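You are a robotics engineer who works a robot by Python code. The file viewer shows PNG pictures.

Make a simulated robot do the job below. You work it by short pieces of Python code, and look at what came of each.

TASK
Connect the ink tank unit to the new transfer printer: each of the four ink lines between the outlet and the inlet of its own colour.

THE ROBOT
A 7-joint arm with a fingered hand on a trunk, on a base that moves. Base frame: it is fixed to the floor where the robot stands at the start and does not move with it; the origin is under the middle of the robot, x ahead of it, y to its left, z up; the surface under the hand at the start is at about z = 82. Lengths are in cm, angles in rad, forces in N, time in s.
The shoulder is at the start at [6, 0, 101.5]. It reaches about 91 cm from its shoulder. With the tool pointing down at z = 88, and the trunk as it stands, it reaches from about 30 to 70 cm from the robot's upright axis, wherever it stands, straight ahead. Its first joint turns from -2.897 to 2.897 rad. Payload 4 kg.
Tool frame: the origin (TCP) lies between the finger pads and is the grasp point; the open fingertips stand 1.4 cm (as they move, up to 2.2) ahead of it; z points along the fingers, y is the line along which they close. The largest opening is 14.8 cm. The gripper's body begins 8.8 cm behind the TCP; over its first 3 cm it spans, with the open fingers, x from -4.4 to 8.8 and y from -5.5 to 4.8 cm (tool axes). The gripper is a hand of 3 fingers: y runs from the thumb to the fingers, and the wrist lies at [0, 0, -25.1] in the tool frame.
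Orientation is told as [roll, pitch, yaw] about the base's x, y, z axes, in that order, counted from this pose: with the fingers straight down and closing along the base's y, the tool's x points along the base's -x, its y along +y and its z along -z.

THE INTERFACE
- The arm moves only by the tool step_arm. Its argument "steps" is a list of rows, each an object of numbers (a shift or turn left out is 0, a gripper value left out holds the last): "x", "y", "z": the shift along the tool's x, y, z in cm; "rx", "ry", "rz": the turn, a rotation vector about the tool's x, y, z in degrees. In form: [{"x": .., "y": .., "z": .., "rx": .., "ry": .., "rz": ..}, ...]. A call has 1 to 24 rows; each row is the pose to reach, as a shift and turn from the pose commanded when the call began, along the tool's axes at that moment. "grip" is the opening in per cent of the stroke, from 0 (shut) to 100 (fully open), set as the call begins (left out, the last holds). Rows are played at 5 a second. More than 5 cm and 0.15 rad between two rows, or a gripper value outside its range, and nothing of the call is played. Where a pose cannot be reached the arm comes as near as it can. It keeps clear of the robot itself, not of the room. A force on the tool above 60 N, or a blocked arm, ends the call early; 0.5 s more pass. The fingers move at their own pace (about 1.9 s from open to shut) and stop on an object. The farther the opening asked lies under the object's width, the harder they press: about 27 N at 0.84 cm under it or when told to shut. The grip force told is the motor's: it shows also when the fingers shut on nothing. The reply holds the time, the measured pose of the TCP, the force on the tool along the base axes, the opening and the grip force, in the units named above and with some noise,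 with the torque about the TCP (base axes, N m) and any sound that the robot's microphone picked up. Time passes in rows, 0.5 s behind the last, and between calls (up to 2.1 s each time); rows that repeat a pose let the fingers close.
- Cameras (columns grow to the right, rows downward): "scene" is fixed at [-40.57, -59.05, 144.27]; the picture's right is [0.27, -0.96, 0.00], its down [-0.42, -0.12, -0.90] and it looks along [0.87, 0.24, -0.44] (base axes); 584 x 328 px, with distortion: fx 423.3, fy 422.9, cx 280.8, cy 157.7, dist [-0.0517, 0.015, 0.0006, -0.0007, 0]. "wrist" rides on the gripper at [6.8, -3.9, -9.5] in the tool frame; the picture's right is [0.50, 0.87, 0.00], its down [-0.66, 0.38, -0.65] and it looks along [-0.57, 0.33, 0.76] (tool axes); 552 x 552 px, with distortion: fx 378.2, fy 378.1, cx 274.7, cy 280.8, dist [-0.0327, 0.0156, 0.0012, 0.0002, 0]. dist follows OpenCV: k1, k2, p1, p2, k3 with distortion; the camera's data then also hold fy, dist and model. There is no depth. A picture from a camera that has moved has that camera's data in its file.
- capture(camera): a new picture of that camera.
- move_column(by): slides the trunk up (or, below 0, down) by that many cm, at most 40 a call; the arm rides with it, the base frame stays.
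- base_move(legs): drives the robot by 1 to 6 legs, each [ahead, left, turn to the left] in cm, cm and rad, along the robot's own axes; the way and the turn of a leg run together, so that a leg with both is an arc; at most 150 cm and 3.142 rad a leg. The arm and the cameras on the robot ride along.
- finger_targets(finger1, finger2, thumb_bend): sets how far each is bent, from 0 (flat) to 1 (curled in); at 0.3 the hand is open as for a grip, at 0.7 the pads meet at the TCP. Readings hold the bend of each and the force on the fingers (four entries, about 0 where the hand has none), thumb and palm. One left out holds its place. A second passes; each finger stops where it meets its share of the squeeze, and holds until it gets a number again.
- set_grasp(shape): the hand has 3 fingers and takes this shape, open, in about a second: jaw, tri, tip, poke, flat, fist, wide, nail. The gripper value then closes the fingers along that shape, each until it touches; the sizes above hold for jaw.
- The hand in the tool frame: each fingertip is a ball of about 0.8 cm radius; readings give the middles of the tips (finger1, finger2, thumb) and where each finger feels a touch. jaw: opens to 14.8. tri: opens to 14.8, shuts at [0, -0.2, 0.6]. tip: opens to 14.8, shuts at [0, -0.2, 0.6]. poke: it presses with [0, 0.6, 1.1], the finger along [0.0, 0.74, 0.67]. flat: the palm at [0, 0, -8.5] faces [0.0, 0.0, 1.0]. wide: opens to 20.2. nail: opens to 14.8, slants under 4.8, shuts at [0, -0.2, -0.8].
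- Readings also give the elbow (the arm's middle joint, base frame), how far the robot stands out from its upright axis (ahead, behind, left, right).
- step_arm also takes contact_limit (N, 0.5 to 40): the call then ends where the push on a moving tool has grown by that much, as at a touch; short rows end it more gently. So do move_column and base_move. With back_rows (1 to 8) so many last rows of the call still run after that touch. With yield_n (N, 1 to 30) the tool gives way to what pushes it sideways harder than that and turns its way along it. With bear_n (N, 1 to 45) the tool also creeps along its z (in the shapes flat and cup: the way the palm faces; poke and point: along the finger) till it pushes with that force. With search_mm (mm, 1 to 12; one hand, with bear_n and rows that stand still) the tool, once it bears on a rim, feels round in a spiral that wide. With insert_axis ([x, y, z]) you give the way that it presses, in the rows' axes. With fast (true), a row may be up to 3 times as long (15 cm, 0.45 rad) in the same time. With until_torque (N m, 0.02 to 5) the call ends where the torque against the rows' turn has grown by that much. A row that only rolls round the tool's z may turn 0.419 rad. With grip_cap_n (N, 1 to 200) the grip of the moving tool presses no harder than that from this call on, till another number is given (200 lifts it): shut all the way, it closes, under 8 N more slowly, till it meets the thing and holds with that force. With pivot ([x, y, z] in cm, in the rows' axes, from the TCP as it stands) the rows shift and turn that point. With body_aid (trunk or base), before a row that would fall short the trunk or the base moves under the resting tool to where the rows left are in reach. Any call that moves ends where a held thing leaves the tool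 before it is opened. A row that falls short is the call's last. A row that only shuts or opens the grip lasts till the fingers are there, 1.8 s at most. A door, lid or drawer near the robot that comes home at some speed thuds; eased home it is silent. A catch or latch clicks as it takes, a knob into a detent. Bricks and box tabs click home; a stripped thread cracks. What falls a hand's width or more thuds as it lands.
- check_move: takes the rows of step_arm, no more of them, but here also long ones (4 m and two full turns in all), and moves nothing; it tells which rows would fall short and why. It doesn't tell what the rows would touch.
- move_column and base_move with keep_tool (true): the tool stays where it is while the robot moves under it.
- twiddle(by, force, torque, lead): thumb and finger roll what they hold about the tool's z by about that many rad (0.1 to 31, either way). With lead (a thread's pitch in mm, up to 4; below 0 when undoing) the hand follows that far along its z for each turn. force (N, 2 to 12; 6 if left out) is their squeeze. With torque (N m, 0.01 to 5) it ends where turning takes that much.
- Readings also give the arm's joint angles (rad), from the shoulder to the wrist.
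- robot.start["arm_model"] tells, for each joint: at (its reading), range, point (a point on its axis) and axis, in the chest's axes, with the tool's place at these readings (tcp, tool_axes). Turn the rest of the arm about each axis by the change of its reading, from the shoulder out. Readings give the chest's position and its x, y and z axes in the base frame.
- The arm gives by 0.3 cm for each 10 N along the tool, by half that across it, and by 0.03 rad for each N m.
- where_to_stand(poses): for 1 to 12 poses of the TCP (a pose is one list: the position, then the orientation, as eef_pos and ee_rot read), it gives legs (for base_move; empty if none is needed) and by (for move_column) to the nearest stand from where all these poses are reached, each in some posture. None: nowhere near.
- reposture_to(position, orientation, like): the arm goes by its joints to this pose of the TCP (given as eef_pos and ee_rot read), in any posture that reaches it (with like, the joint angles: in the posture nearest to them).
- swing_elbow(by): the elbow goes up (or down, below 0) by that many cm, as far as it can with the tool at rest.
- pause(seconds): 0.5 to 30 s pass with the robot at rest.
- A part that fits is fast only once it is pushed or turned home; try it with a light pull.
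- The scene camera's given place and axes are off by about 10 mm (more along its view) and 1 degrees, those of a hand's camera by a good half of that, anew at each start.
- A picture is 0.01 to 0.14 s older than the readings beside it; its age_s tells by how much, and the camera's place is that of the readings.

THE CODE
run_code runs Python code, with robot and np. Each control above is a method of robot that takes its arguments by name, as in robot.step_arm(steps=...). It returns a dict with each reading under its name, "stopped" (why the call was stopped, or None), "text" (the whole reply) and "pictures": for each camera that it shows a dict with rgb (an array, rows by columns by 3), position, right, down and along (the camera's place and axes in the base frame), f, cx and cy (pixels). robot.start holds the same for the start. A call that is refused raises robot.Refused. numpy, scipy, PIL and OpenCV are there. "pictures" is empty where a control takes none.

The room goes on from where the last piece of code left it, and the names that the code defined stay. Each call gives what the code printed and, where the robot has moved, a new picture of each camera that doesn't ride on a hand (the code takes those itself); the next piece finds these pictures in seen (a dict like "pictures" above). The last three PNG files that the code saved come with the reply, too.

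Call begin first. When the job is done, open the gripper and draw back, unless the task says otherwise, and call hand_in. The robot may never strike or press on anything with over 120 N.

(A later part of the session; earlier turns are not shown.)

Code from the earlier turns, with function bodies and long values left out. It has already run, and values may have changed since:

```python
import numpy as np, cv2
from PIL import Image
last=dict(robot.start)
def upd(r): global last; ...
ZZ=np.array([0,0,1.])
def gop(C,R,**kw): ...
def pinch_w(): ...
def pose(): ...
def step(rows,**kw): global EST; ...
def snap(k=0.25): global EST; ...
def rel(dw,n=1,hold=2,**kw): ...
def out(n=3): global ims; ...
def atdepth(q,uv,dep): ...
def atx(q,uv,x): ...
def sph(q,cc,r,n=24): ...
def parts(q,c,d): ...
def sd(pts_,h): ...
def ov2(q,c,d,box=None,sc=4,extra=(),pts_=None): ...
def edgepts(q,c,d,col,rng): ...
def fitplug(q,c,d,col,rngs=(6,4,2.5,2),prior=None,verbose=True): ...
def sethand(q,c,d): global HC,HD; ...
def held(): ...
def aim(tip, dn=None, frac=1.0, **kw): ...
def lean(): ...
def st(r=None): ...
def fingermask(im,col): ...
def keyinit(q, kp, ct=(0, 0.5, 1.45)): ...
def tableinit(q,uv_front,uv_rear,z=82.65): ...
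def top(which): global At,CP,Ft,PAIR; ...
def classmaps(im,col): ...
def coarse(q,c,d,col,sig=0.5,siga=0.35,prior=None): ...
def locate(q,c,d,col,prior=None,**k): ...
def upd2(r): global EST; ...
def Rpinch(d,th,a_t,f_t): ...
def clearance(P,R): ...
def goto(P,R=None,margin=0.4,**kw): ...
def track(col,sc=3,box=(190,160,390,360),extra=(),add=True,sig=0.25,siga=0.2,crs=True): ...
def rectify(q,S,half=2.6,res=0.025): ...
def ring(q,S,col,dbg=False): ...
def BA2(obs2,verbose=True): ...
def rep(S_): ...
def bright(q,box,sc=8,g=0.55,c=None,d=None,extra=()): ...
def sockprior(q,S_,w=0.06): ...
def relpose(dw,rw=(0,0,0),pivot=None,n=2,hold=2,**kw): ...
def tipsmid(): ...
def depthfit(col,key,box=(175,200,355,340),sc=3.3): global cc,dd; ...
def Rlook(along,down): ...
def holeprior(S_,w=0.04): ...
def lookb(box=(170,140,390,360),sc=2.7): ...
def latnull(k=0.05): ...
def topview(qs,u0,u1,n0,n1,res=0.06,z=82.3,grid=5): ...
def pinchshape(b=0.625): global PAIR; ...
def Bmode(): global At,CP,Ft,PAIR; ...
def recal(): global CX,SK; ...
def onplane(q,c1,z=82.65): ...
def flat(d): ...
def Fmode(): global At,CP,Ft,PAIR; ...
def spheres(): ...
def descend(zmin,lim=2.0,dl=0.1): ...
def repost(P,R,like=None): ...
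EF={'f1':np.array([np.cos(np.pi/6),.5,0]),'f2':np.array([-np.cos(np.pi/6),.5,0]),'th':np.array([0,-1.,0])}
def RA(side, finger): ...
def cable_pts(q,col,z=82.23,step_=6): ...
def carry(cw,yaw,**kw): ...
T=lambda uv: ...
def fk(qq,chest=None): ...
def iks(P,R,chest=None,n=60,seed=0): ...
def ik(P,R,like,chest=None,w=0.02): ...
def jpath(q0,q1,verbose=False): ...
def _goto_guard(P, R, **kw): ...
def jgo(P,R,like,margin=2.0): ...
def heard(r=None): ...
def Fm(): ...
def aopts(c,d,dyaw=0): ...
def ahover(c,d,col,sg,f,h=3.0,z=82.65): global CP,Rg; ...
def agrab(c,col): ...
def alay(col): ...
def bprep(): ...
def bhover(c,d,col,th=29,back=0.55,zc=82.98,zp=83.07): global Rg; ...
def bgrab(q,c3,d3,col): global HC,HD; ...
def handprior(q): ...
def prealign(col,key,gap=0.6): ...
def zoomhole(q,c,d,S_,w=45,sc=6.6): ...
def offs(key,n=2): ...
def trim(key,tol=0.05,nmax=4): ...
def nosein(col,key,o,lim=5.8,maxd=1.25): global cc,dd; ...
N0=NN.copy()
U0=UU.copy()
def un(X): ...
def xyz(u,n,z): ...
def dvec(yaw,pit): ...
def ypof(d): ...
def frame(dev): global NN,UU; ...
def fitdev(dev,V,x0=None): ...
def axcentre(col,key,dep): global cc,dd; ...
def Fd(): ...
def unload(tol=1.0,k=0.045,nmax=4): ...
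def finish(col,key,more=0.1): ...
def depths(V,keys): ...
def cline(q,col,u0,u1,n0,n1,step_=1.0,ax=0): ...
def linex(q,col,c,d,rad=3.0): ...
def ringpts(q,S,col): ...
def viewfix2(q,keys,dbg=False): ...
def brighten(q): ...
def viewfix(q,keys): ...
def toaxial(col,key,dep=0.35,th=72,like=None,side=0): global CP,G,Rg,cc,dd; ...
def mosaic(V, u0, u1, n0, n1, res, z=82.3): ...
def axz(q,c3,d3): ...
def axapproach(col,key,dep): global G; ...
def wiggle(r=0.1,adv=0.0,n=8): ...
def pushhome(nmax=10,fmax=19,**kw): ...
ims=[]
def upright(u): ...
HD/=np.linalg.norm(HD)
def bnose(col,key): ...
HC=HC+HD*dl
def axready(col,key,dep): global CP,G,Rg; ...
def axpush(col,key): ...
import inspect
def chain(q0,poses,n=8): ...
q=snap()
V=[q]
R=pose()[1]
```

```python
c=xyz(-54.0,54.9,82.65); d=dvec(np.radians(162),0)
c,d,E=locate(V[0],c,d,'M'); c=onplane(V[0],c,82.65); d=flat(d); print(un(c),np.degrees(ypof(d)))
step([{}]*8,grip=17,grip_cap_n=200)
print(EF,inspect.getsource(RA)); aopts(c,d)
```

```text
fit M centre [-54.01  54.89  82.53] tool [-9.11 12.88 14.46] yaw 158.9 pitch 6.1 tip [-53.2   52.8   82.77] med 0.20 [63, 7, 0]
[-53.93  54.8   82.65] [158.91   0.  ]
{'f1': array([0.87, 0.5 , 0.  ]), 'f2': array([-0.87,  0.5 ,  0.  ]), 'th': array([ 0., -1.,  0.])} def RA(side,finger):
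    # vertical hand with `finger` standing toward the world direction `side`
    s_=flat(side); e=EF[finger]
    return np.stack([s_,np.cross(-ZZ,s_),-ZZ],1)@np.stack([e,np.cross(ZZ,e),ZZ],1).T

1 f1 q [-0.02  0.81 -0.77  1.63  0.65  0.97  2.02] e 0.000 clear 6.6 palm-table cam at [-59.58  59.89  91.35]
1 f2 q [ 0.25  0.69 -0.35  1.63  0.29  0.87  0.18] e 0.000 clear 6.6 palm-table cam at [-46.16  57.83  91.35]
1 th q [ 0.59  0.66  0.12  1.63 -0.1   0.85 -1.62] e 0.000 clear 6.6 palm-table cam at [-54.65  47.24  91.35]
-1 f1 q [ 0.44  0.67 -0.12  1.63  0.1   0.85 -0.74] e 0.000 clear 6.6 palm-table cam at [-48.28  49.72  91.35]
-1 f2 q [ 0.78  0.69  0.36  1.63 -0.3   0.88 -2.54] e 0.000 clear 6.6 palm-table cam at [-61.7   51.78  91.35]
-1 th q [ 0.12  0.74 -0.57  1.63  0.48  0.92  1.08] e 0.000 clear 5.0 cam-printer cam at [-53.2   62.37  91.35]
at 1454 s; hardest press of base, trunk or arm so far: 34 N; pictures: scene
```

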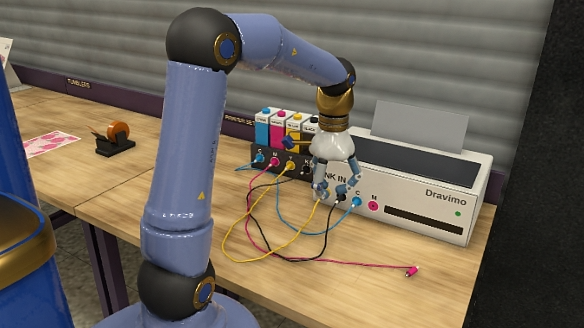

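```python
ims.clear()
CP=0.5*EF['th']+np.array([0,0,-0.8]); Rg=RA(-np.cross(ZZ,d),'th')
gop(c+ZZ*9,Rg); print(last['joint angles'])
q,c1,d1=ahover(c,d,'M',-1,'th',3)
q,c1,d1=ahover(c1,d1,'M',-1,'th',1.6); print(last['joint angles'],un(np.array(last['elbow'])))
Image.fromarray(topview([q],-62,-42,46,64,res=0.03)).save('t.png')
out()
```

```text
goto [-54.4   54.62  90.85] err 0.10 cm 0.2 deg stop  F(u,n,z) [ 0.07  0.32 -0.01] []
[0.112, 0.602, -0.592, 1.539, 0.358, 1.108, 1.164]
goto [-54.4   54.62  84.85] err 0.29 cm 0.4 deg stop  F(u,n,z) [-0.16  0.11 -0.2 ] []
fit M centre [-53.93  54.72  82.48] tool [-0.17 -0.45  2.24] yaw 160.8 pitch 0.1 tip [-53.19  52.59  82.49] med 0.15 [126, 2, 57]
on plane [-53.91  54.83  82.65]
goto [-54.39  54.66  83.45] err 0.11 cm 0.5 deg stop  F(u,n,z) [-0.18  0.1  -0.68] []
fit M centre [-53.94  54.87  82.59] tool [ 0.1  -0.51  0.87] yaw 161.2 pitch -0.3 tip [-53.21  52.74  82.57] med 0.19 [128, 15, 67]
on plane [-53.93  54.92  82.65]
[0.152, 0.705, -0.532, 1.607, 0.417, 0.949, 1.091] [-35.08  34.6  124.99]
at 1462 s; hardest press of base, trunk or arm so far: 34 N; pictures: scene, t.png, w.png
```

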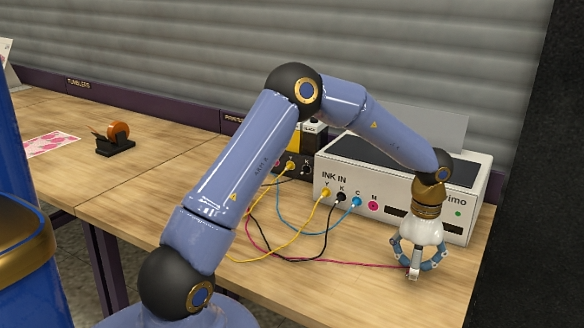

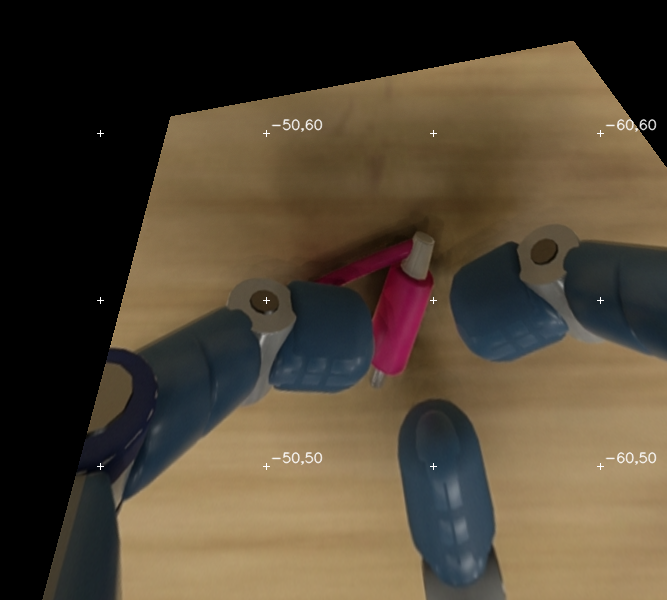

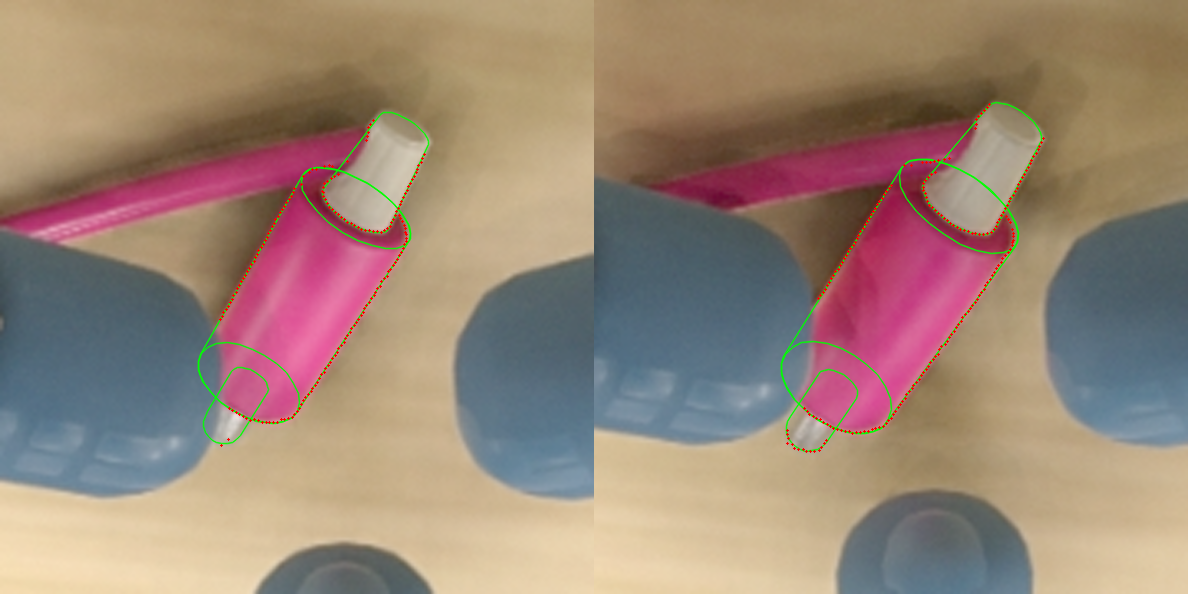

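```python
agrab(c1,'M')
P,R=pose(); q=snap(); c,d,E=locate(q,P+R@CP,d1,'M'); sethand(q,c,d); print(HC,HD)
ims.append(ov2(brighten(q),c,d,(120,120,430,430),2.2,pts_=E)); out()
```

```text
goto [-54.4   54.75  82.6 ] err 0.08 cm 0.4 deg stop  F(u,n,z) [0.42 0.56 0.31] []
touch True [-53.97  54.98  83.02]
t 1466.8 pinch [-53.95  54.91  83.  ] F [0.38 0.35 2.51] op 1.39 gf 5.8 tips [[1.18, 0.94, -0.91], [-0.89, 0.71, -0.89], [-0.03, -1.52, -0.83]] ff [5.6, 2.5, 0.0, 0.0, 5.1, 0.0] touch [[0.97, 0.38, -0.5], [-0.7, 0.03, -0.37], [-0.22, -1.07, -0.5]] stop  []
t 1467.7 pinch [-53.94  54.87  84.57] F [-0.47 -0.08  0.13] op 1.37 gf 6.1 tips [[1.14, 0.82, -0.93], [-0.89, 0.71, -0.89], [-0.03, -1.52, -0.83]] ff [3.8, 2.6, 0.0, 0.0, 4.8, 0.0] touch [[0.81, 0.35, -0.4], [-0.69, -0.04, -0.11], [-0.22, -0.99, -0.36]] stop  []
fit M centre [-53.76  54.18  83.84] tool [-0.66 -0.42 -0.06] yaw 147.8 pitch 4.4 tip [-52.57  52.29  84.01] med 0.23 [86, 28, 47]
[-0.66 -0.42 -0.06] [-0.97 -0.23 -0.08]
at 1468 s; hardest press of base, trunk or arm so far: 34 N; pictures: scene, w.png
```

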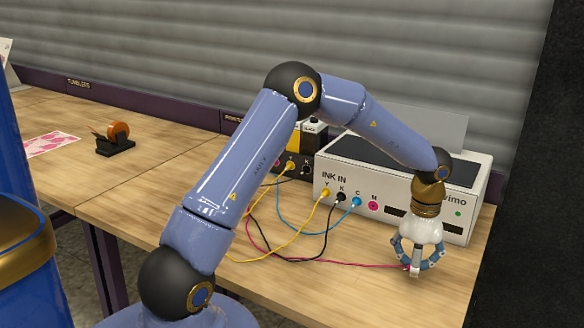

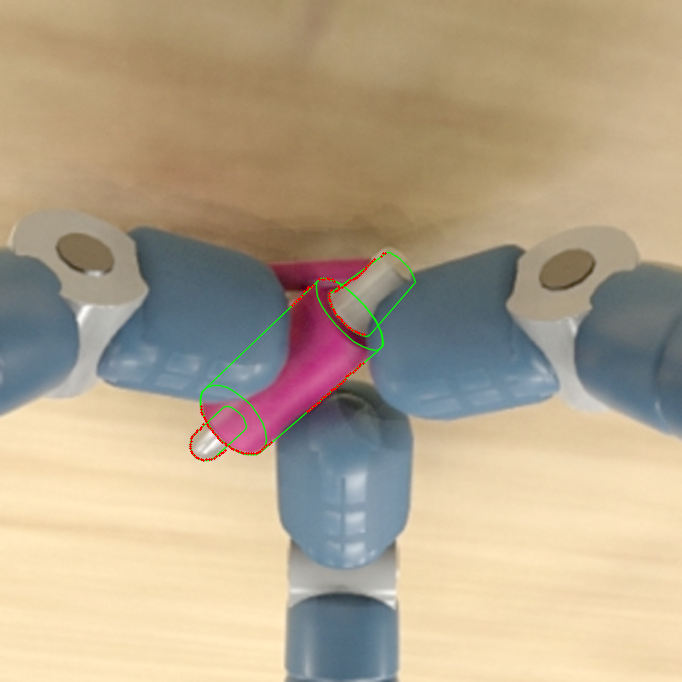

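```python
c,d=held(); E0=c-flat(d)*2.7; print(un(E0))
T=[]
for y in (190,230,270):
    dn=dvec(np.radians(y),0); cw=E0+dn*2.7; cw[2]=84.0
    carry(cw,np.radians(y)); q=snap(); c,d,E=locate(q,*held(),'M'); sethand(q,c,d); print(HC,HD,last['finger forces'],last['joint angles'])
    T.append(topview([q],-63,-43,47,67,res=0.04,z=83))
Image.fromarray(np.hstack(T)).save('t.png')
```

```text
[-55.2   56.47  83.84]
goto [-55.8   54.58  83.94] err 0.11 cm 0.2 deg stop  F(u,n,z) [ 0.09 -0.1  -0.17] []
fit M centre [-55.57  53.79  84.07] tool [-0.61 -0.46 -0.11] yaw -168.9 pitch 3.8 tip [-56.    51.59  84.22] med 0.24 [92, 25, 40]
[-0.61 -0.46 -0.11] [-0.97 -0.21 -0.07] [3.7, 2.8, 0.0, 0.0, 4.9, 0.0] [0.298, 0.672, -0.358, 1.585, 0.278, 0.932, 0.419]
goto [-56.95  55.42  83.89] err 0.14 cm 0.2 deg stop  F(u,n,z) [-0.31 -0.03 -0.21] []
fit M centre [-57.17  54.77  84.13] tool [-0.5  -0.52 -0.24] yaw -128.7 pitch 2.4 tip [-58.92  53.37  84.23] med 0.23 [79, 24, 43]
[-0.5  -0.52 -0.24] [-0.98 -0.19 -0.05] [3.8, 2.7, 0.0, 0.1, 4.8, 0.1] [0.426, 0.695, -0.195, 1.508, 0.155, 0.955, -0.18]
goto [-57.31  56.88  83.76] err 0.03 cm 0.4 deg stop  F(u,n,z) [ 0.59  0.09 -0.19] []
fit M centre [-57.94  56.49  83.99] tool [-0.52 -0.5  -0.22] yaw -89.2 pitch 3.2 tip [-60.19  56.52  84.12] med 0.22 [76, 25, 50]
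[-0.52 -0.5  -0.22] [-0.98 -0.18 -0.06] [3.8, 2.7, 0.1, 0.1, 4.8, 0.0] [0.525, 0.726, -0.037, 1.438, 0.028, 0.979, -0.761]
at 1476 s; hardest press of base, trunk or arm so far: 34 N; pictures: scene, t.png
```

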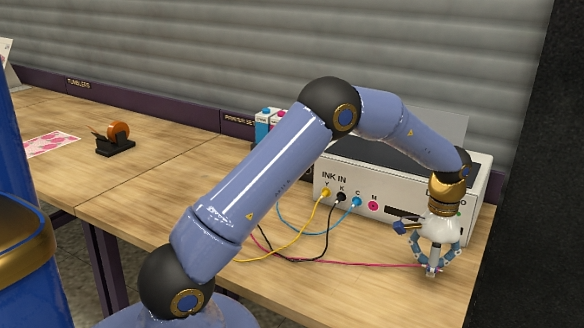

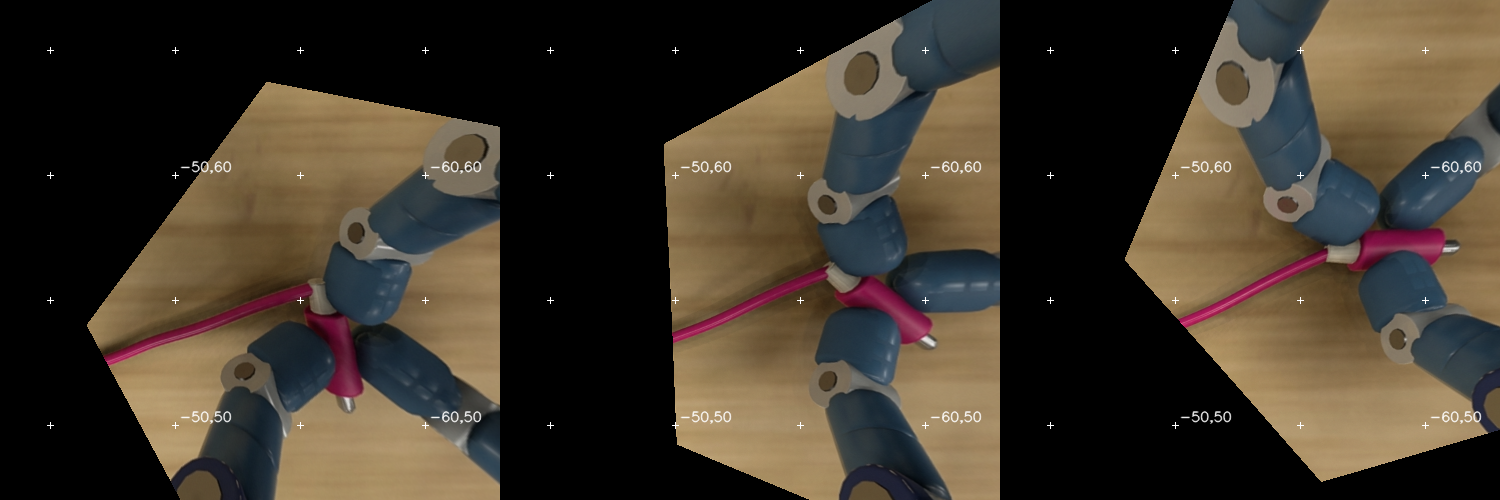

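```python
T=[]
for y in (-60,-25):
    dn=dvec(np.radians(y),0); cw=E0+dn*2.7+U0*0.5; cw[2]=84.0
    carry(cw,np.radians(y)); q=snap(); c,d,E=locate(q,*held(),'M'); sethand(q,c,d); print(HC,HD,last['finger forces'],last['joint angles'])
    T.append(topview([q],-63,-43,47,67,res=0.04,z=83))
Image.fromarray(np.hstack(T)).save('t.png'); Image.fromarray(q['rgb']).save('w.png')
```

```text
goto [-56.32  57.86  83.78] err 0.13 cm 0.2 deg stop  F(u,n,z) [ 0.25 -0.25 -0.14] []
fit M centre [-57.1   57.84  83.99] tool [-0.56 -0.49 -0.18] yaw -60.1 pitch 3.9 tip [-59.05  58.96  84.14] med 0.25 [77, 25, 51]
[-0.56 -0.49 -0.18] [-0.98 -0.19 -0.07] [3.7, 2.7, 0.0, 0.0, 4.8, 0.0] [0.576, 0.737, 0.082, 1.419, -0.068, 0.991, -1.182]
goto [-55.23  58.49  83.81] err 0.12 cm 0.2 deg stop  F(u,n,z) [ 0.08 -0.09 -0.41] []
fit M centre [-55.83  58.92  83.99] tool [-0.59 -0.49 -0.16] yaw -26.1 pitch 4.4 tip [-56.82  60.94  84.17] med 0.24 [79, 28, 50]
[-0.59 -0.49 -0.16] [-0.97 -0.21 -0.08] [3.8, 2.7, 0.1, 0.0, 4.8, 0.0] [0.646, 0.744, 0.225, 1.422, -0.183, 0.995, -1.698]
at 1480 s; hardest press of base, trunk or arm so far: 34 N; pictures: scene, t.png, w.png
```

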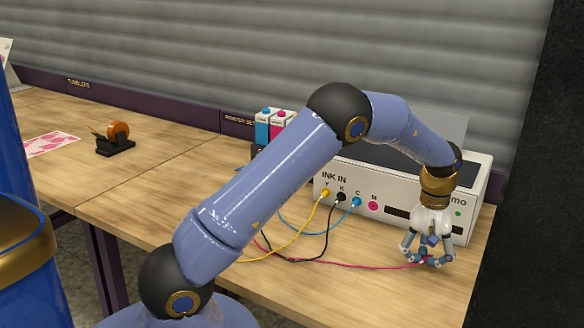

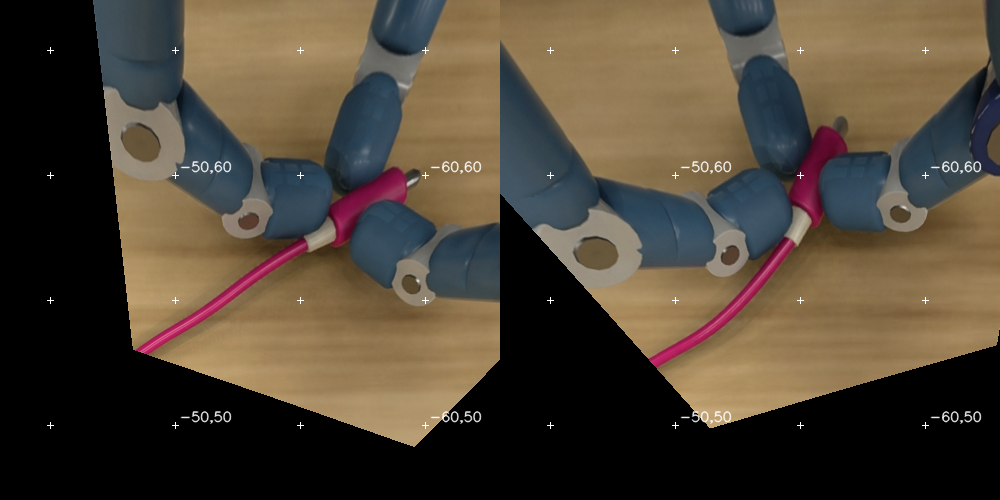

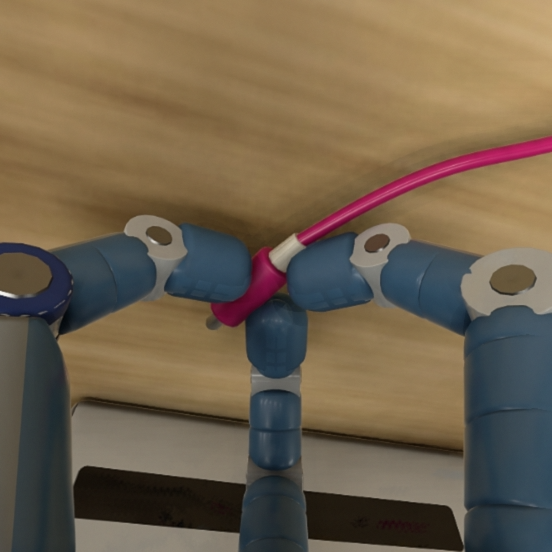

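```python
for u,n,y in [(-52.5,60,-5),(-48,60.5,15),(-44,60,32)]:
    carry(xyz(u,n,84.2),np.radians(y)); print(last['joint angles'],last['finger forces'])
q=snap(); c,d,E=locate(q,*held(),'M'); sethand(q,c,d); print(HC,HD)
Image.fromarray(topview([q],-58,-30,42,68,res=0.04)).save('t.png'); Image.fromarray(q['rgb']).save('w.png')
```

```text
goto [-52.09  59.35  84.03] err 0.14 cm 0.1 deg stop  F(u,n,z) [-0.09  0.24  0.02] []
[0.642, 0.735, 0.312, 1.456, -0.251, 0.991, -1.955] [3.8, 2.6, 0.0, 0.0, 4.9, 0.0]
goto [-47.83  59.75  84.04] err 0.24 cm 0.3 deg stop  F(u,n,z) [0.02 0.21 0.19] []
[0.63, 0.712, 0.396, 1.517, -0.316, 0.974, -2.178] [3.7, 2.6, 0.0, 0.0, 4.8, 0.1]
goto [-44.06  59.24  84.03] err 0.06 cm 0.2 deg stop  F(u,n,z) [ 0.15 -0.2  -0.32] []
[0.627, 0.681, 0.471, 1.606, -0.368, 0.941, -2.36] [4.0, 3.6, 0.0, 0.1, 6.0, 0.0]
fit M centre [-43.93  60.    84.12] tool [-0.64 -0.47 -0.1 ] yaw 31.1 pitch 5.6 tip [-42.77  61.92  84.35] med 0.23 [74, 28, 50]
[-0.64 -0.47 -0.1 ] [-0.97 -0.23 -0.1 ]
at 1485 s; hardest press of base, trunk or arm so far: 34 N; pictures: scene, t.png, w.png
```

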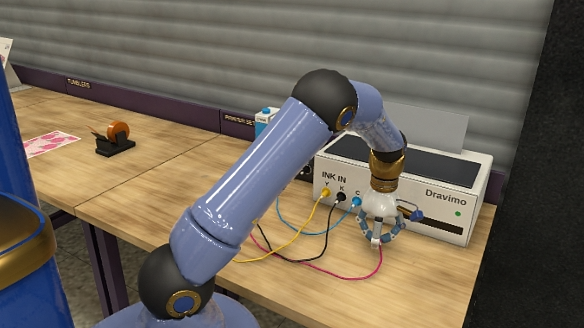

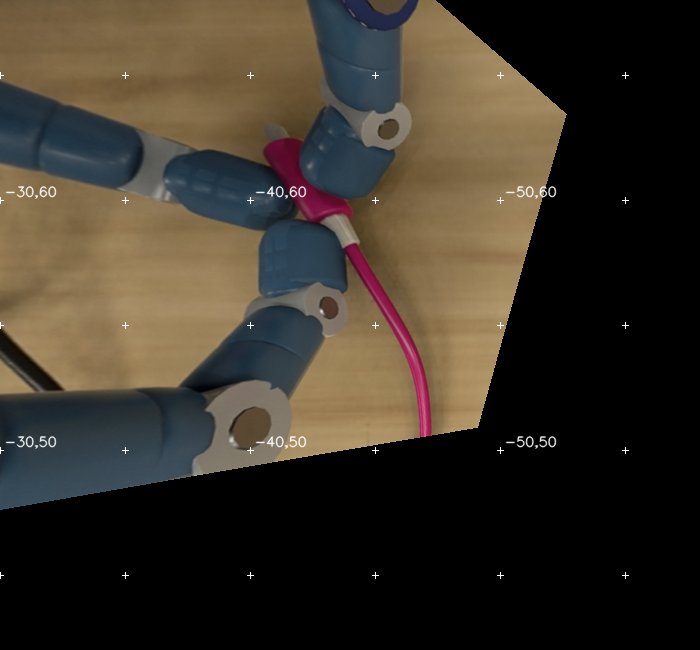

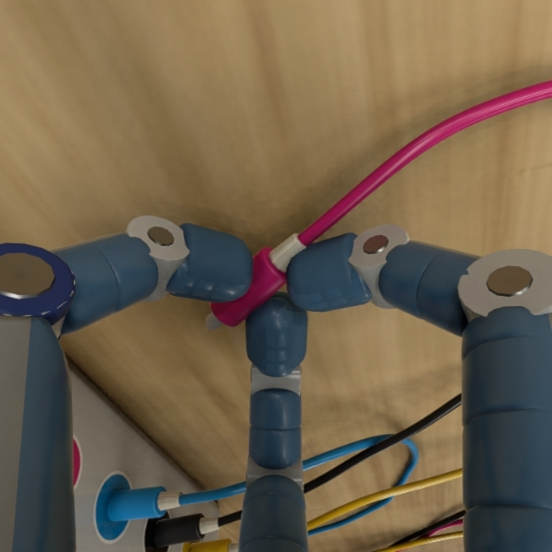

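```python
VV=[q]
for u,n,y in [(-41.5,57.5,50),(-39.5,55,68)]:
    carry(xyz(u,n,84.4),np.radians(y)); print(last['joint angles'],last['finger forces'],clearance(*pose()),un(np.array(last['elbow']))); VV.append(snap())
q=VV[-1]; c,d,E=locate(q,*held(),'M'); sethand(q,c,d); print(HC,HD)
Image.fromarray(topview([q],-52,-24,40,66,res=0.04)).save('t.png'); Image.fromarray(q['rgb']).save('w.png')
for v in V[1:4]+VV:
    try: print(un(v['position']),cline(v,'K',-36,-31.5,46,58,1.0,ax=1).round(2).tolist())
    except Exception as e: print(e)
```

```text
goto [-41.86  56.79  84.3 ] err 0.17 cm 0.3 deg stop  F(u,n,z) [ 0.17 -0.18 -0.19] []
[0.686, 0.618, 0.564, 1.738, -0.415, 0.897, -2.613] [4.5, 4.0, 0.0, 0.0, 6.4, 0.0] (np.float64(8.115485326838222), 'thmid-printer') [-41.7   29.18 126.78]
goto [-40.06  54.44  84.3 ] err 0.17 cm 0.5 deg stop  F(u,n,z) [0.19 0.15 0.01] []
[0.742, 0.579, 0.648, 1.848, -0.457, 0.859, -2.84] [4.3, 4.1, 0.0, 0.0, 6.5, 0.1] (np.float64(8.974966060866578), 'palm-table') [-41.76  27.55 128.04]
fit M centre [-39.49  55.05  84.43] tool [-0.66 -0.48 -0.13] yaw 68.1 pitch 6.6 tip [-37.42  55.88  84.69] med 0.20 [85, 20, 37]
[-0.66 -0.48 -0.13] [-0.97 -0.22 -0.12]
[-26.27  46.04 108.27] [[-32.95, 46.38], [-33.82, 47.63], [-34.26, 48.4], [-32.92, 56.71], [-32.66, 57.61]]
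[-15.23  46.14 108.23] [[-33.08, 46.3], [-34.01, 47.61], [-34.42, 48.37]]
[ -5.29  48.23 108.11] [[-33.56, 46.56], [-34.18, 47.66], [-34.57, 48.3], [-35.04, 52.48], [-34.9, 53.75]]
[-51.48  57.05  93.29] [[-34.11, 52.1]]
[-49.63  57.15  93.6 ] [[-34.58, 46.59], [-33.59, 47.29], [-33.97, 48.63], [-33.91, 49.48], [-33.52, 50.49], [-33.12, 51.44], [-32.13, 52.64], [-31.62, 53.09]]
[-47.3   57.17  93.6 ] [[-32.86, 46.27], [-33.58, 47.5], [-34.04, 48.64], [-33.78, 49.61], [-33.41, 50.18], [-32.01, 52.73], [-31.59, 53.15]]
at 1488 s; hardest press of base, trunk or arm so far: 34 N; pictures: scene, t.png, w.png
```

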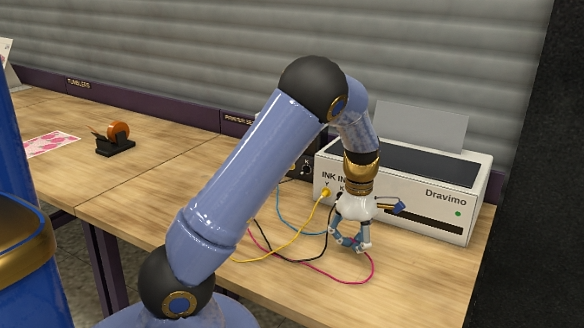

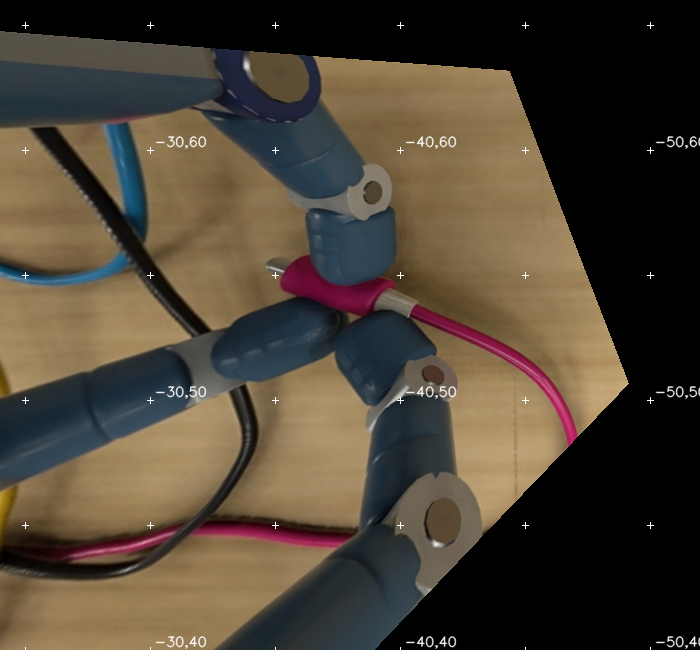

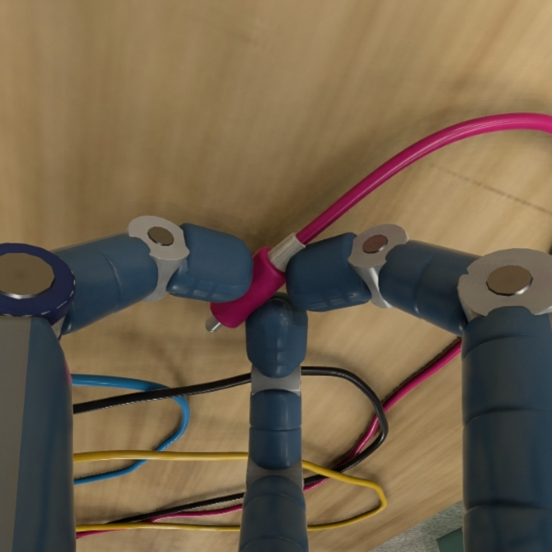

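```python
carry(xyz(-39.5,51.5,84.2),np.radians(74)); print(last['joint angles'])
t=descend(82.6,1.5,0.12); print('touch',t,un(pinch_w()),un(held()[0]))
rel(ZZ*0.1); step([{}]*6,grip=24); rel(ZZ*1.8,n=2)
c,d=held(); c=c.copy(); c[2]=82.65
q=snap()
Image.fromarray(topview([q],-52,-24,40,62,res=0.04)).save('t.png')
c1,d1,E=locate(q,c,flat(d),'M'); c1=onplane(q,c1,82.65); d1=flat(d1); print(un(c1)); aopts(c1,d1)
ims.append(ov2(brighten(q),c1,d1,(120,120,430,430),2.2,pts_=E)); out()
```

```text
goto [-40.13  50.99  84.07] err 0.11 cm 0.3 deg stop  F(u,n,z) [ 0.02 -0.5  -0.05] []
[0.883, 0.534, 0.766, 1.986, -0.515, 0.812, -2.902]
touch True [-40.09  51.52  83.14] [-39.43  51.54  82.47]
fit M centre [-39.83  52.4   82.56] tool [-0.29 -1.37  1.68] yaw 66.9 pitch 3.1 tip [-37.77  53.28  82.68] med 0.22 [108, 0, 69]
[-39.89  52.41  82.65]
1 f1 q [ 0.62  0.55  0.46  1.92 -0.35  0.75 -1.65] e 0.000 clear 6.6 palm-table cam at [-44.78  46.59  91.35]
1 f2 q [ 1.17  1.64  1.78  1.93 -1.57  1.8  -3.  ] e 0.027 clear 6.6 palm-table cam at [-43.19  60.07  91.35]
1 th q [-0.21  0.56 -0.51  1.92 -2.86 -0.74 -3.  ] e 0.193 clear 6.6 palm-table cam at [-32.31  51.95  91.35]
-1 f1 q [-0.06  0.51 -0.38  1.96 -2.86 -0.72 -2.17] e 0.000 clear 6.6 palm-table cam at [-35.01  58.23  91.35]
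-1 f2 q [ 0.43  0.49  0.22  1.96 -0.16  0.71 -0.75] e 0.000 clear 6.6 palm-table cam at [-36.6   44.75  91.35]
-1 th q [ 0.81  0.59  0.7   1.96 -0.54  0.78 -2.53] e 0.000 clear 6.6 palm-table cam at [-47.48  52.87  91.35]
at 1497 s; hardest press of base, trunk or arm so far: 34 N; pictures: scene, t.png, w.png
```

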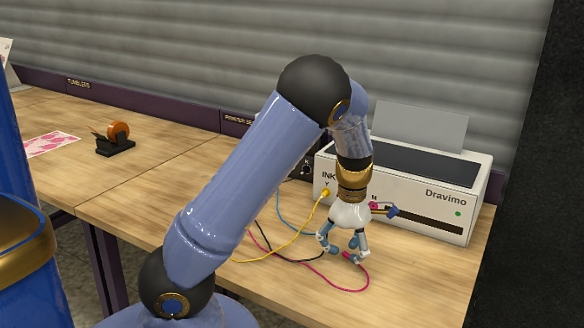

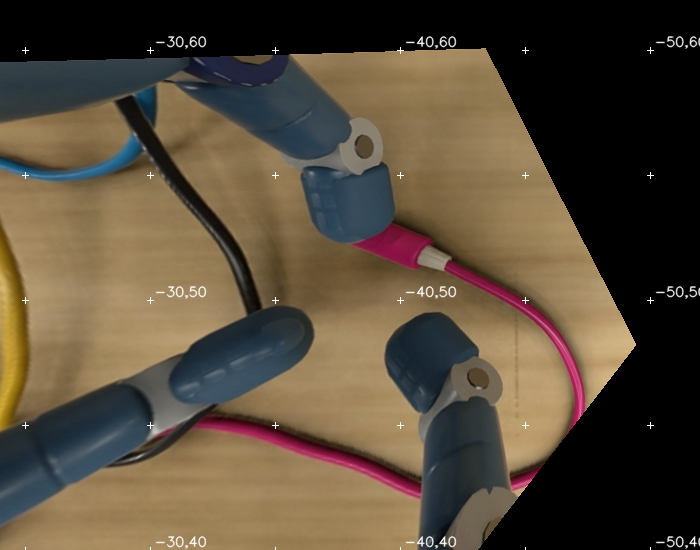

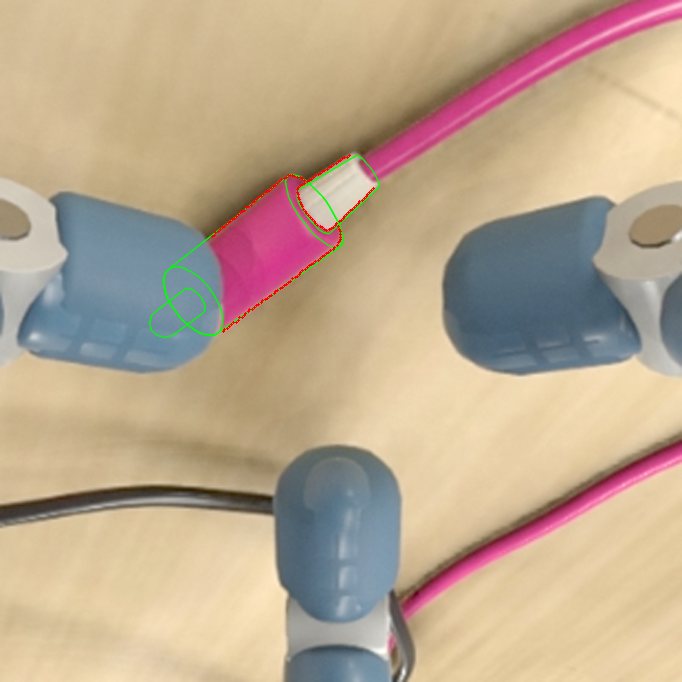

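```python
goto(pose()[0]+ZZ*3); step([{}]*4,grip=17,grip_cap_n=200)
q,c1,d1=ahover(c1,d1,'M',1,'f1',3)
q,c1,d1=ahover(c1,d1,'M',1,'f1',1.6); print(last['joint angles'],un(np.array(last['elbow'])))
agrab(c1,'M')
P,R=pose(); q=snap(); c,d,E=locate(q,P+R@CP,d1,'M'); sethand(q,c,d); print(HC,HD)
ims.append(ov2(brighten(q),c,d,(185,170,365,350),3.3,pts_=E)); out()
Image.fromarray(topview([q],-52,-24,40,62,res=0.04)).save('t.png')
```

```text
goto [-40.04  51.    87.23] err 0.22 cm 0.2 deg stop  F(u,n,z) [ 0.07 -0.51  0.5 ] []
goto [-40.09  52.87  84.85] err 0.14 cm 0.3 deg stop  F(u,n,z) [-0.19 -0.28 -0.2 ] []
fit M centre [-39.79  52.4   82.43] tool [0.41 0.41 2.46] yaw 69.0 pitch 1.2 tip [-37.69  53.2   82.48] med 0.15 [123, 0, 66]
on plane [-39.88  52.29  82.65]
goto [-40.06  52.76  83.45] err 0.22 cm 0.4 deg stop  F(u,n,z) [-0.56 -0.04 -0.54] []
fit M centre [-39.74  52.33  82.46] tool [0.41 0.38 1.04] yaw 69.1 pitch 0.6 tip [-37.64  53.13  82.48] med 0.24 [124, 14, 75]
on plane [-39.84  52.22  82.65]
[0.693, 0.527, 0.548, 1.915, -0.37, 0.796, -1.66] [-40.63  26.86 128.57]
goto [-40.02  52.69  82.6 ] err 0.12 cm 0.1 deg stop  F(u,n,z) [ 0.8   0.09 -0.02] []
touch True [-39.94  52.2   82.75]
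t 1509.9 pinch [-39.88  52.29  82.61] F [ 0.24 -0.51  2.81] op 1.6 gf 6.1 tips [[1.39, 0.77, -1.04], [-1.09, 0.58, -0.95], [-0.01, -1.4, -1.03]] ff [8.3, 2.3, 0.0, 0.0, 4.3, 0.0] touch [[1.07, 0.55, -0.66], [-0.71, 0.74, -0.92], [0.46, -1.04, -0.82]] stop  []
t 1510.9 pinch [-39.84  52.27  84.21] F [ 0.08 -0.12  0.24] op 1.61 gf 5.7 tips [[1.46, 0.79, -0.9], [-1.09, 0.58, -0.95], [-0.01, -1.4, -1.03]] ff [6.1, 2.2, 0.0, 0.0, 4.0, 0.0] touch [[0.94, 0.37, -0.92], [-0.73, 0.79, -0.82], [0.43, -1.06, -0.88]] stop  []
fit M centre [-39.85  52.42  84.09] tool [ 0.27  0.18 -0.67] yaw 65.1 pitch 1.9 tip [-37.81  53.36  84.16] med 0.26 [62, 17, 61]
[ 0.27  0.18 -0.67] [-0.56  0.83 -0.03]
at 1511 s; hardest press of base, trunk or arm so far: 34 N; pictures: scene, w.png, t.png
```

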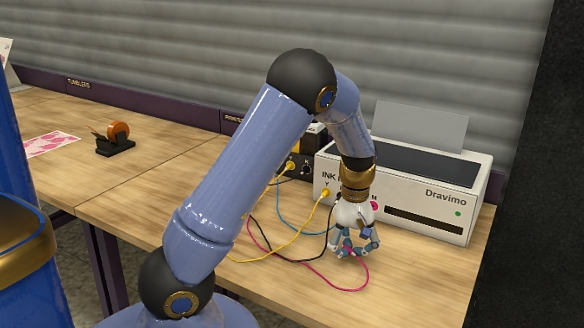

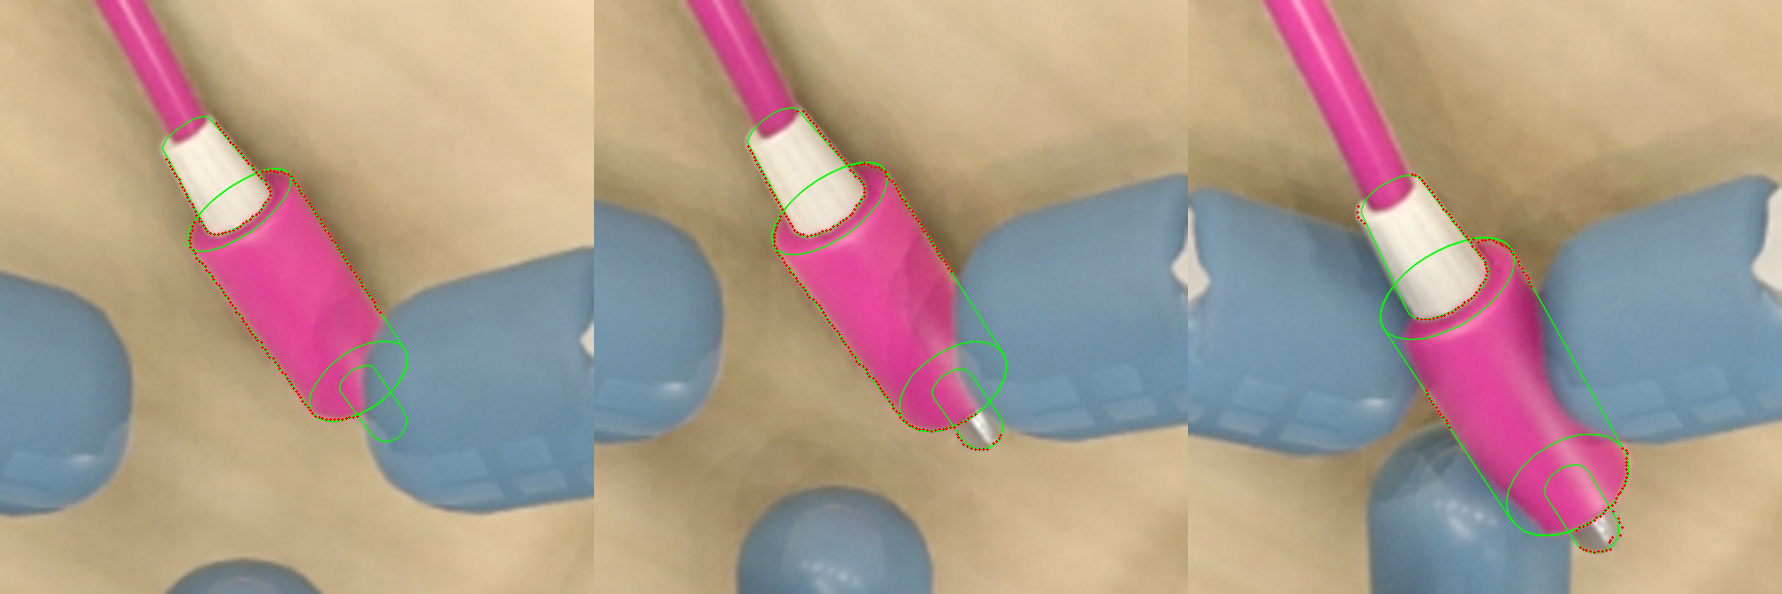

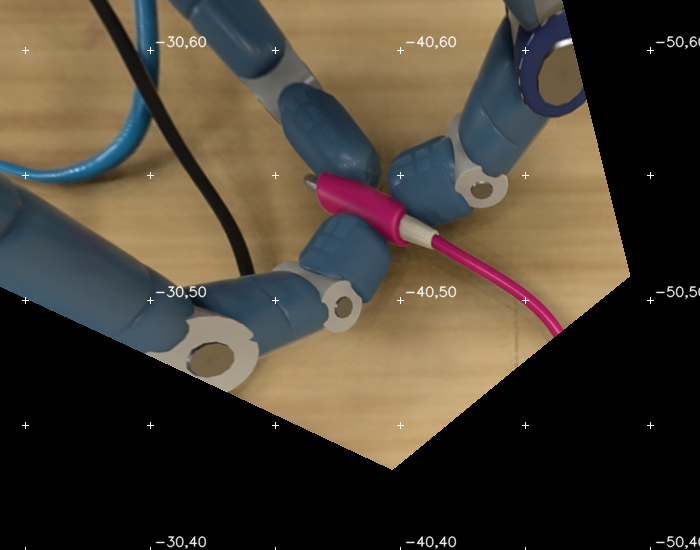

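```python
for u,n,z,y in [(-37,49.5,84.6,85),(-34.3,46.3,84.6,108),(-34.0,48.3,84.5,90)]:
    carry(xyz(u,n,z),np.radians(y)); print(last['joint angles'],last['finger forces'])
q=snap(); c,d,E=locate(q,*held(),'M'); sethand(q,c,d); print(HC,HD)
Image.fromarray(topview([q],-48,-24,38,58,res=0.03,z=82.35)).save('t.png'); Image.fromarray(q['rgb']).save('w.png')
print(un(q['position']),cline(q,'K',-36,-31,44,54,0.7,ax=1).round(2).tolist())
```

```text
goto [-37.03  49.83  83.93] err 0.10 cm 0.2 deg stop  F(u,n,z) [ 0.33 -0.18 -0.2 ] []
[0.742, 0.454, 0.654, 2.051, -0.401, 0.759, -1.909] [5.8, 1.7, 0.0, 0.1, 4.0, 0.1]
goto [-34.2   46.61  83.93] err 0.17 cm 0.4 deg stop  F(u,n,z) [ 0.31 -0.25 -0.14] []
[0.822, 0.398, 0.785, 2.178, -0.421, 0.721, -2.222] [5.6, 1.7, 0.1, 0.0, 3.9, 0.0]
goto [-34.    48.63  83.83] err 0.21 cm 0.3 deg stop  F(u,n,z) [ 0.   -0.03 -0.07] []
[0.705, 0.429, 0.682, 2.105, -0.405, 0.737, -1.916] [5.7, 2.0, 0.1, 0.1, 3.9, 0.0]
fit M centre [-33.99  48.39  84.33] tool [ 0.24  0.18 -0.54] yaw 91.3 pitch 2.9 tip [-31.74  48.34  84.44] med 0.24 [66, 18, 60]
[ 0.24  0.18 -0.54] [-0.54  0.84 -0.05]
[-40.98  45.24  93.04] [[-33.93, 48.15], [-33.76, 48.23], [-31.98, 50.16], [-31.99, 50.52], [-33.17, 53.46], [-32.95, 53.92]]
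at 1516 s; hardest press of base, trunk or arm so far: 34 N; pictures: scene, t.png, w.png
```

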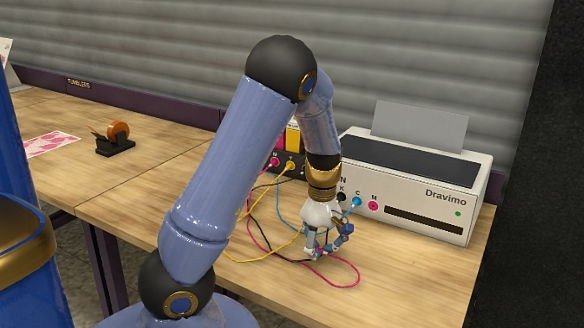

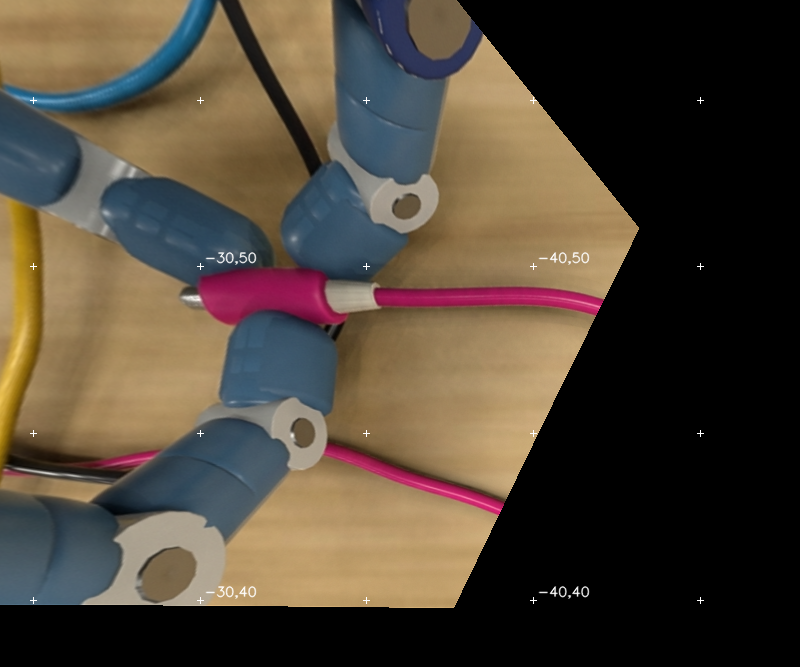

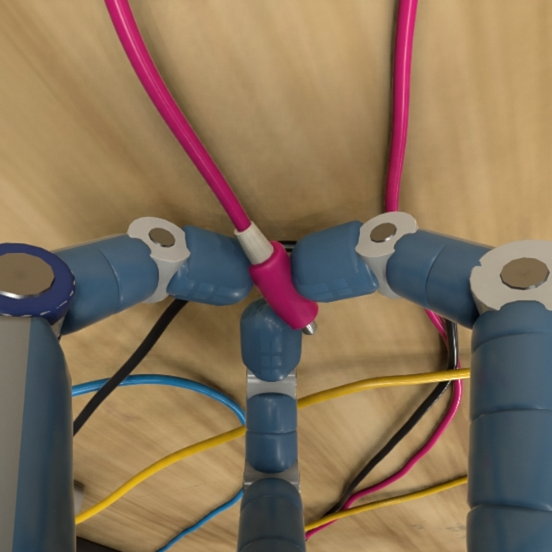

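```python
carry(xyz(-34.3,48.4,84.1),np.radians(90))
q,c1,d1=alay('M'); print(un(c1),np.degrees(ypof(d1)))
Image.fromarray(topview([q],-48,-24,38,58,res=0.03,z=82.3)).save('t.png')
out()
```

```text
goto [-34.32  48.7   83.56] err 0.12 cm 0.3 deg stop  F(u,n,z) [ 0.28  0.32 -0.25] []
touch True [-34.39  48.17  82.94] [-34.34  48.37  82.68]
fit M centre [-34.7   48.96  82.87] tool [-0.14 -0.51  1.2 ] yaw 82.9 pitch 9.9 tip [-32.5   49.24  83.26] med 0.24 [170, 17, 74]
on plane [-34.77  48.92  82.98]
[-34.7   48.96  82.87] [82.9   9.89]
at 1524 s; hardest press of base, trunk or arm so far: 34 N; pictures: scene, t.png, w.png
```

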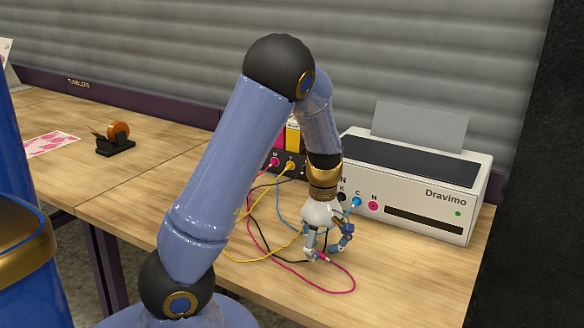

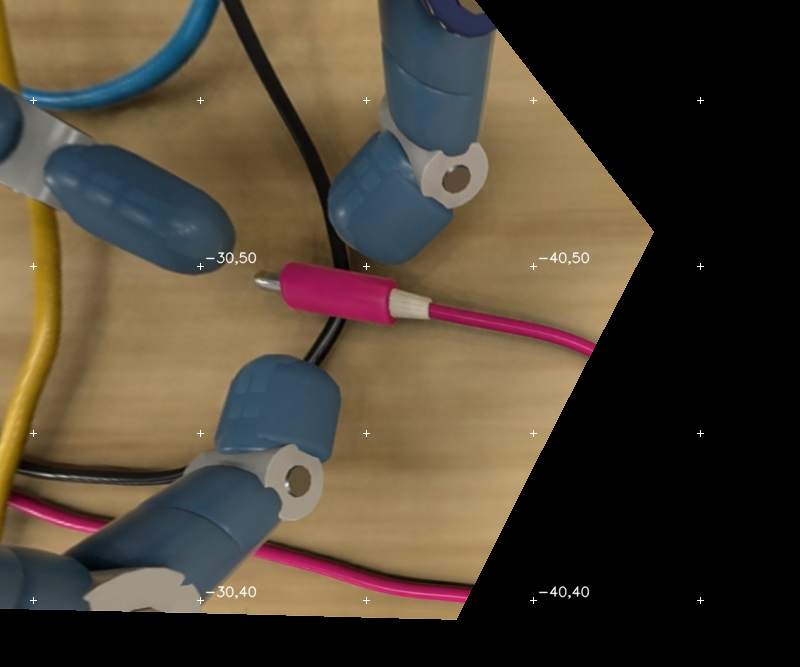

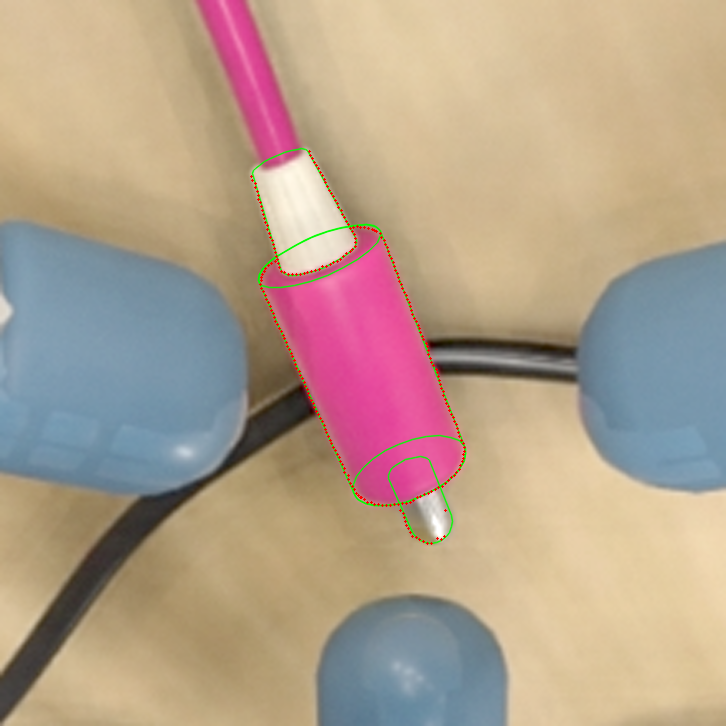

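```python
step([{}]*4,grip=17,grip_cap_n=200)
q,c1,d1=ahover(c1,d1,'M',1,'f1',1.5,z=82.88)
gop(np.array([c1[0],c1[1],83.5]),Rg)
t=descend(82.85,2.0,0.12); print('touch',t,un(pinch_w()))
step([{}]*8,grip=0,grip_cap_n=6); st()
rel(ZZ*1.0,n=2); st()
P,R=pose(); q=snap(); c,d,E=locate(q,P+R@CP,d1,'M'); sethand(q,c,d); print(HC,HD)
ims.append(ov2(brighten(q),c,d,(185,170,365,350),3.3,pts_=E)); out()
Image.fromarray(topview([q],-48,-24,38,58,res=0.03,z=82.3)).save('t.png')
```

```text
goto [-34.76  49.46  83.58] err 0.11 cm 0.6 deg stop  F(u,n,z) [-0.32  0.14  0.11] []
fit M centre [-34.69  48.91  82.84] tool [0.49 0.27 0.77] yaw 83.4 pitch 10.4 tip [-32.49  49.16  83.25] med 0.25 [131, 27, 77]
on plane [-34.71  48.89  82.88]
goto [-34.77  49.38  82.7 ] err 0.09 cm 0.3 deg stop  F(u,n,z) [-0.25  0.07 -0.27] []
touch False [-34.72  48.89  82.85]
t 1530.8 pinch [-34.72  48.89  82.85] F [0.04 0.06 0.06] op 1.3 gf 6.0 tips [[1.36, 0.82, -0.79], [-1.13, 0.48, -0.95], [0.01, -1.29, -1.02]] ff [5.7, 2.4, 0.1, 0.1, 3.8, 0.1] touch [[0.84, 0.43, -1.02], [-0.47, 0.64, -1.32], [0.34, -1.04, -0.85]] stop  []
t 1531.8 pinch [-34.7   48.88  83.83] F [ 0.15 -0.09  0.08] op 1.27 gf 5.7 tips [[1.36, 0.82, -0.79], [-0.94, 0.4, -0.97], [0.01, -1.29, -1.02]] ff [5.6, 2.6, 0.0, 0.0, 3.3, 0.1] touch [[0.92, 0.44, -1.04], [-0.48, 0.6, -1.23], [0.39, -0.97, -0.96]] stop  []
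fit M centre [-34.92  48.99  84.2 ] tool [ 0.42 -0.01 -1.14] yaw 78.7 pitch 27.5 tip [-32.97  49.38  85.24] med 0.24 [65, 29, 69]
[ 0.42 -0.01 -1.14] [-0.5   0.73 -0.46]
at 1532 s; hardest press of base, trunk or arm so far: 34 N; pictures: scene, w.png, t.png
```

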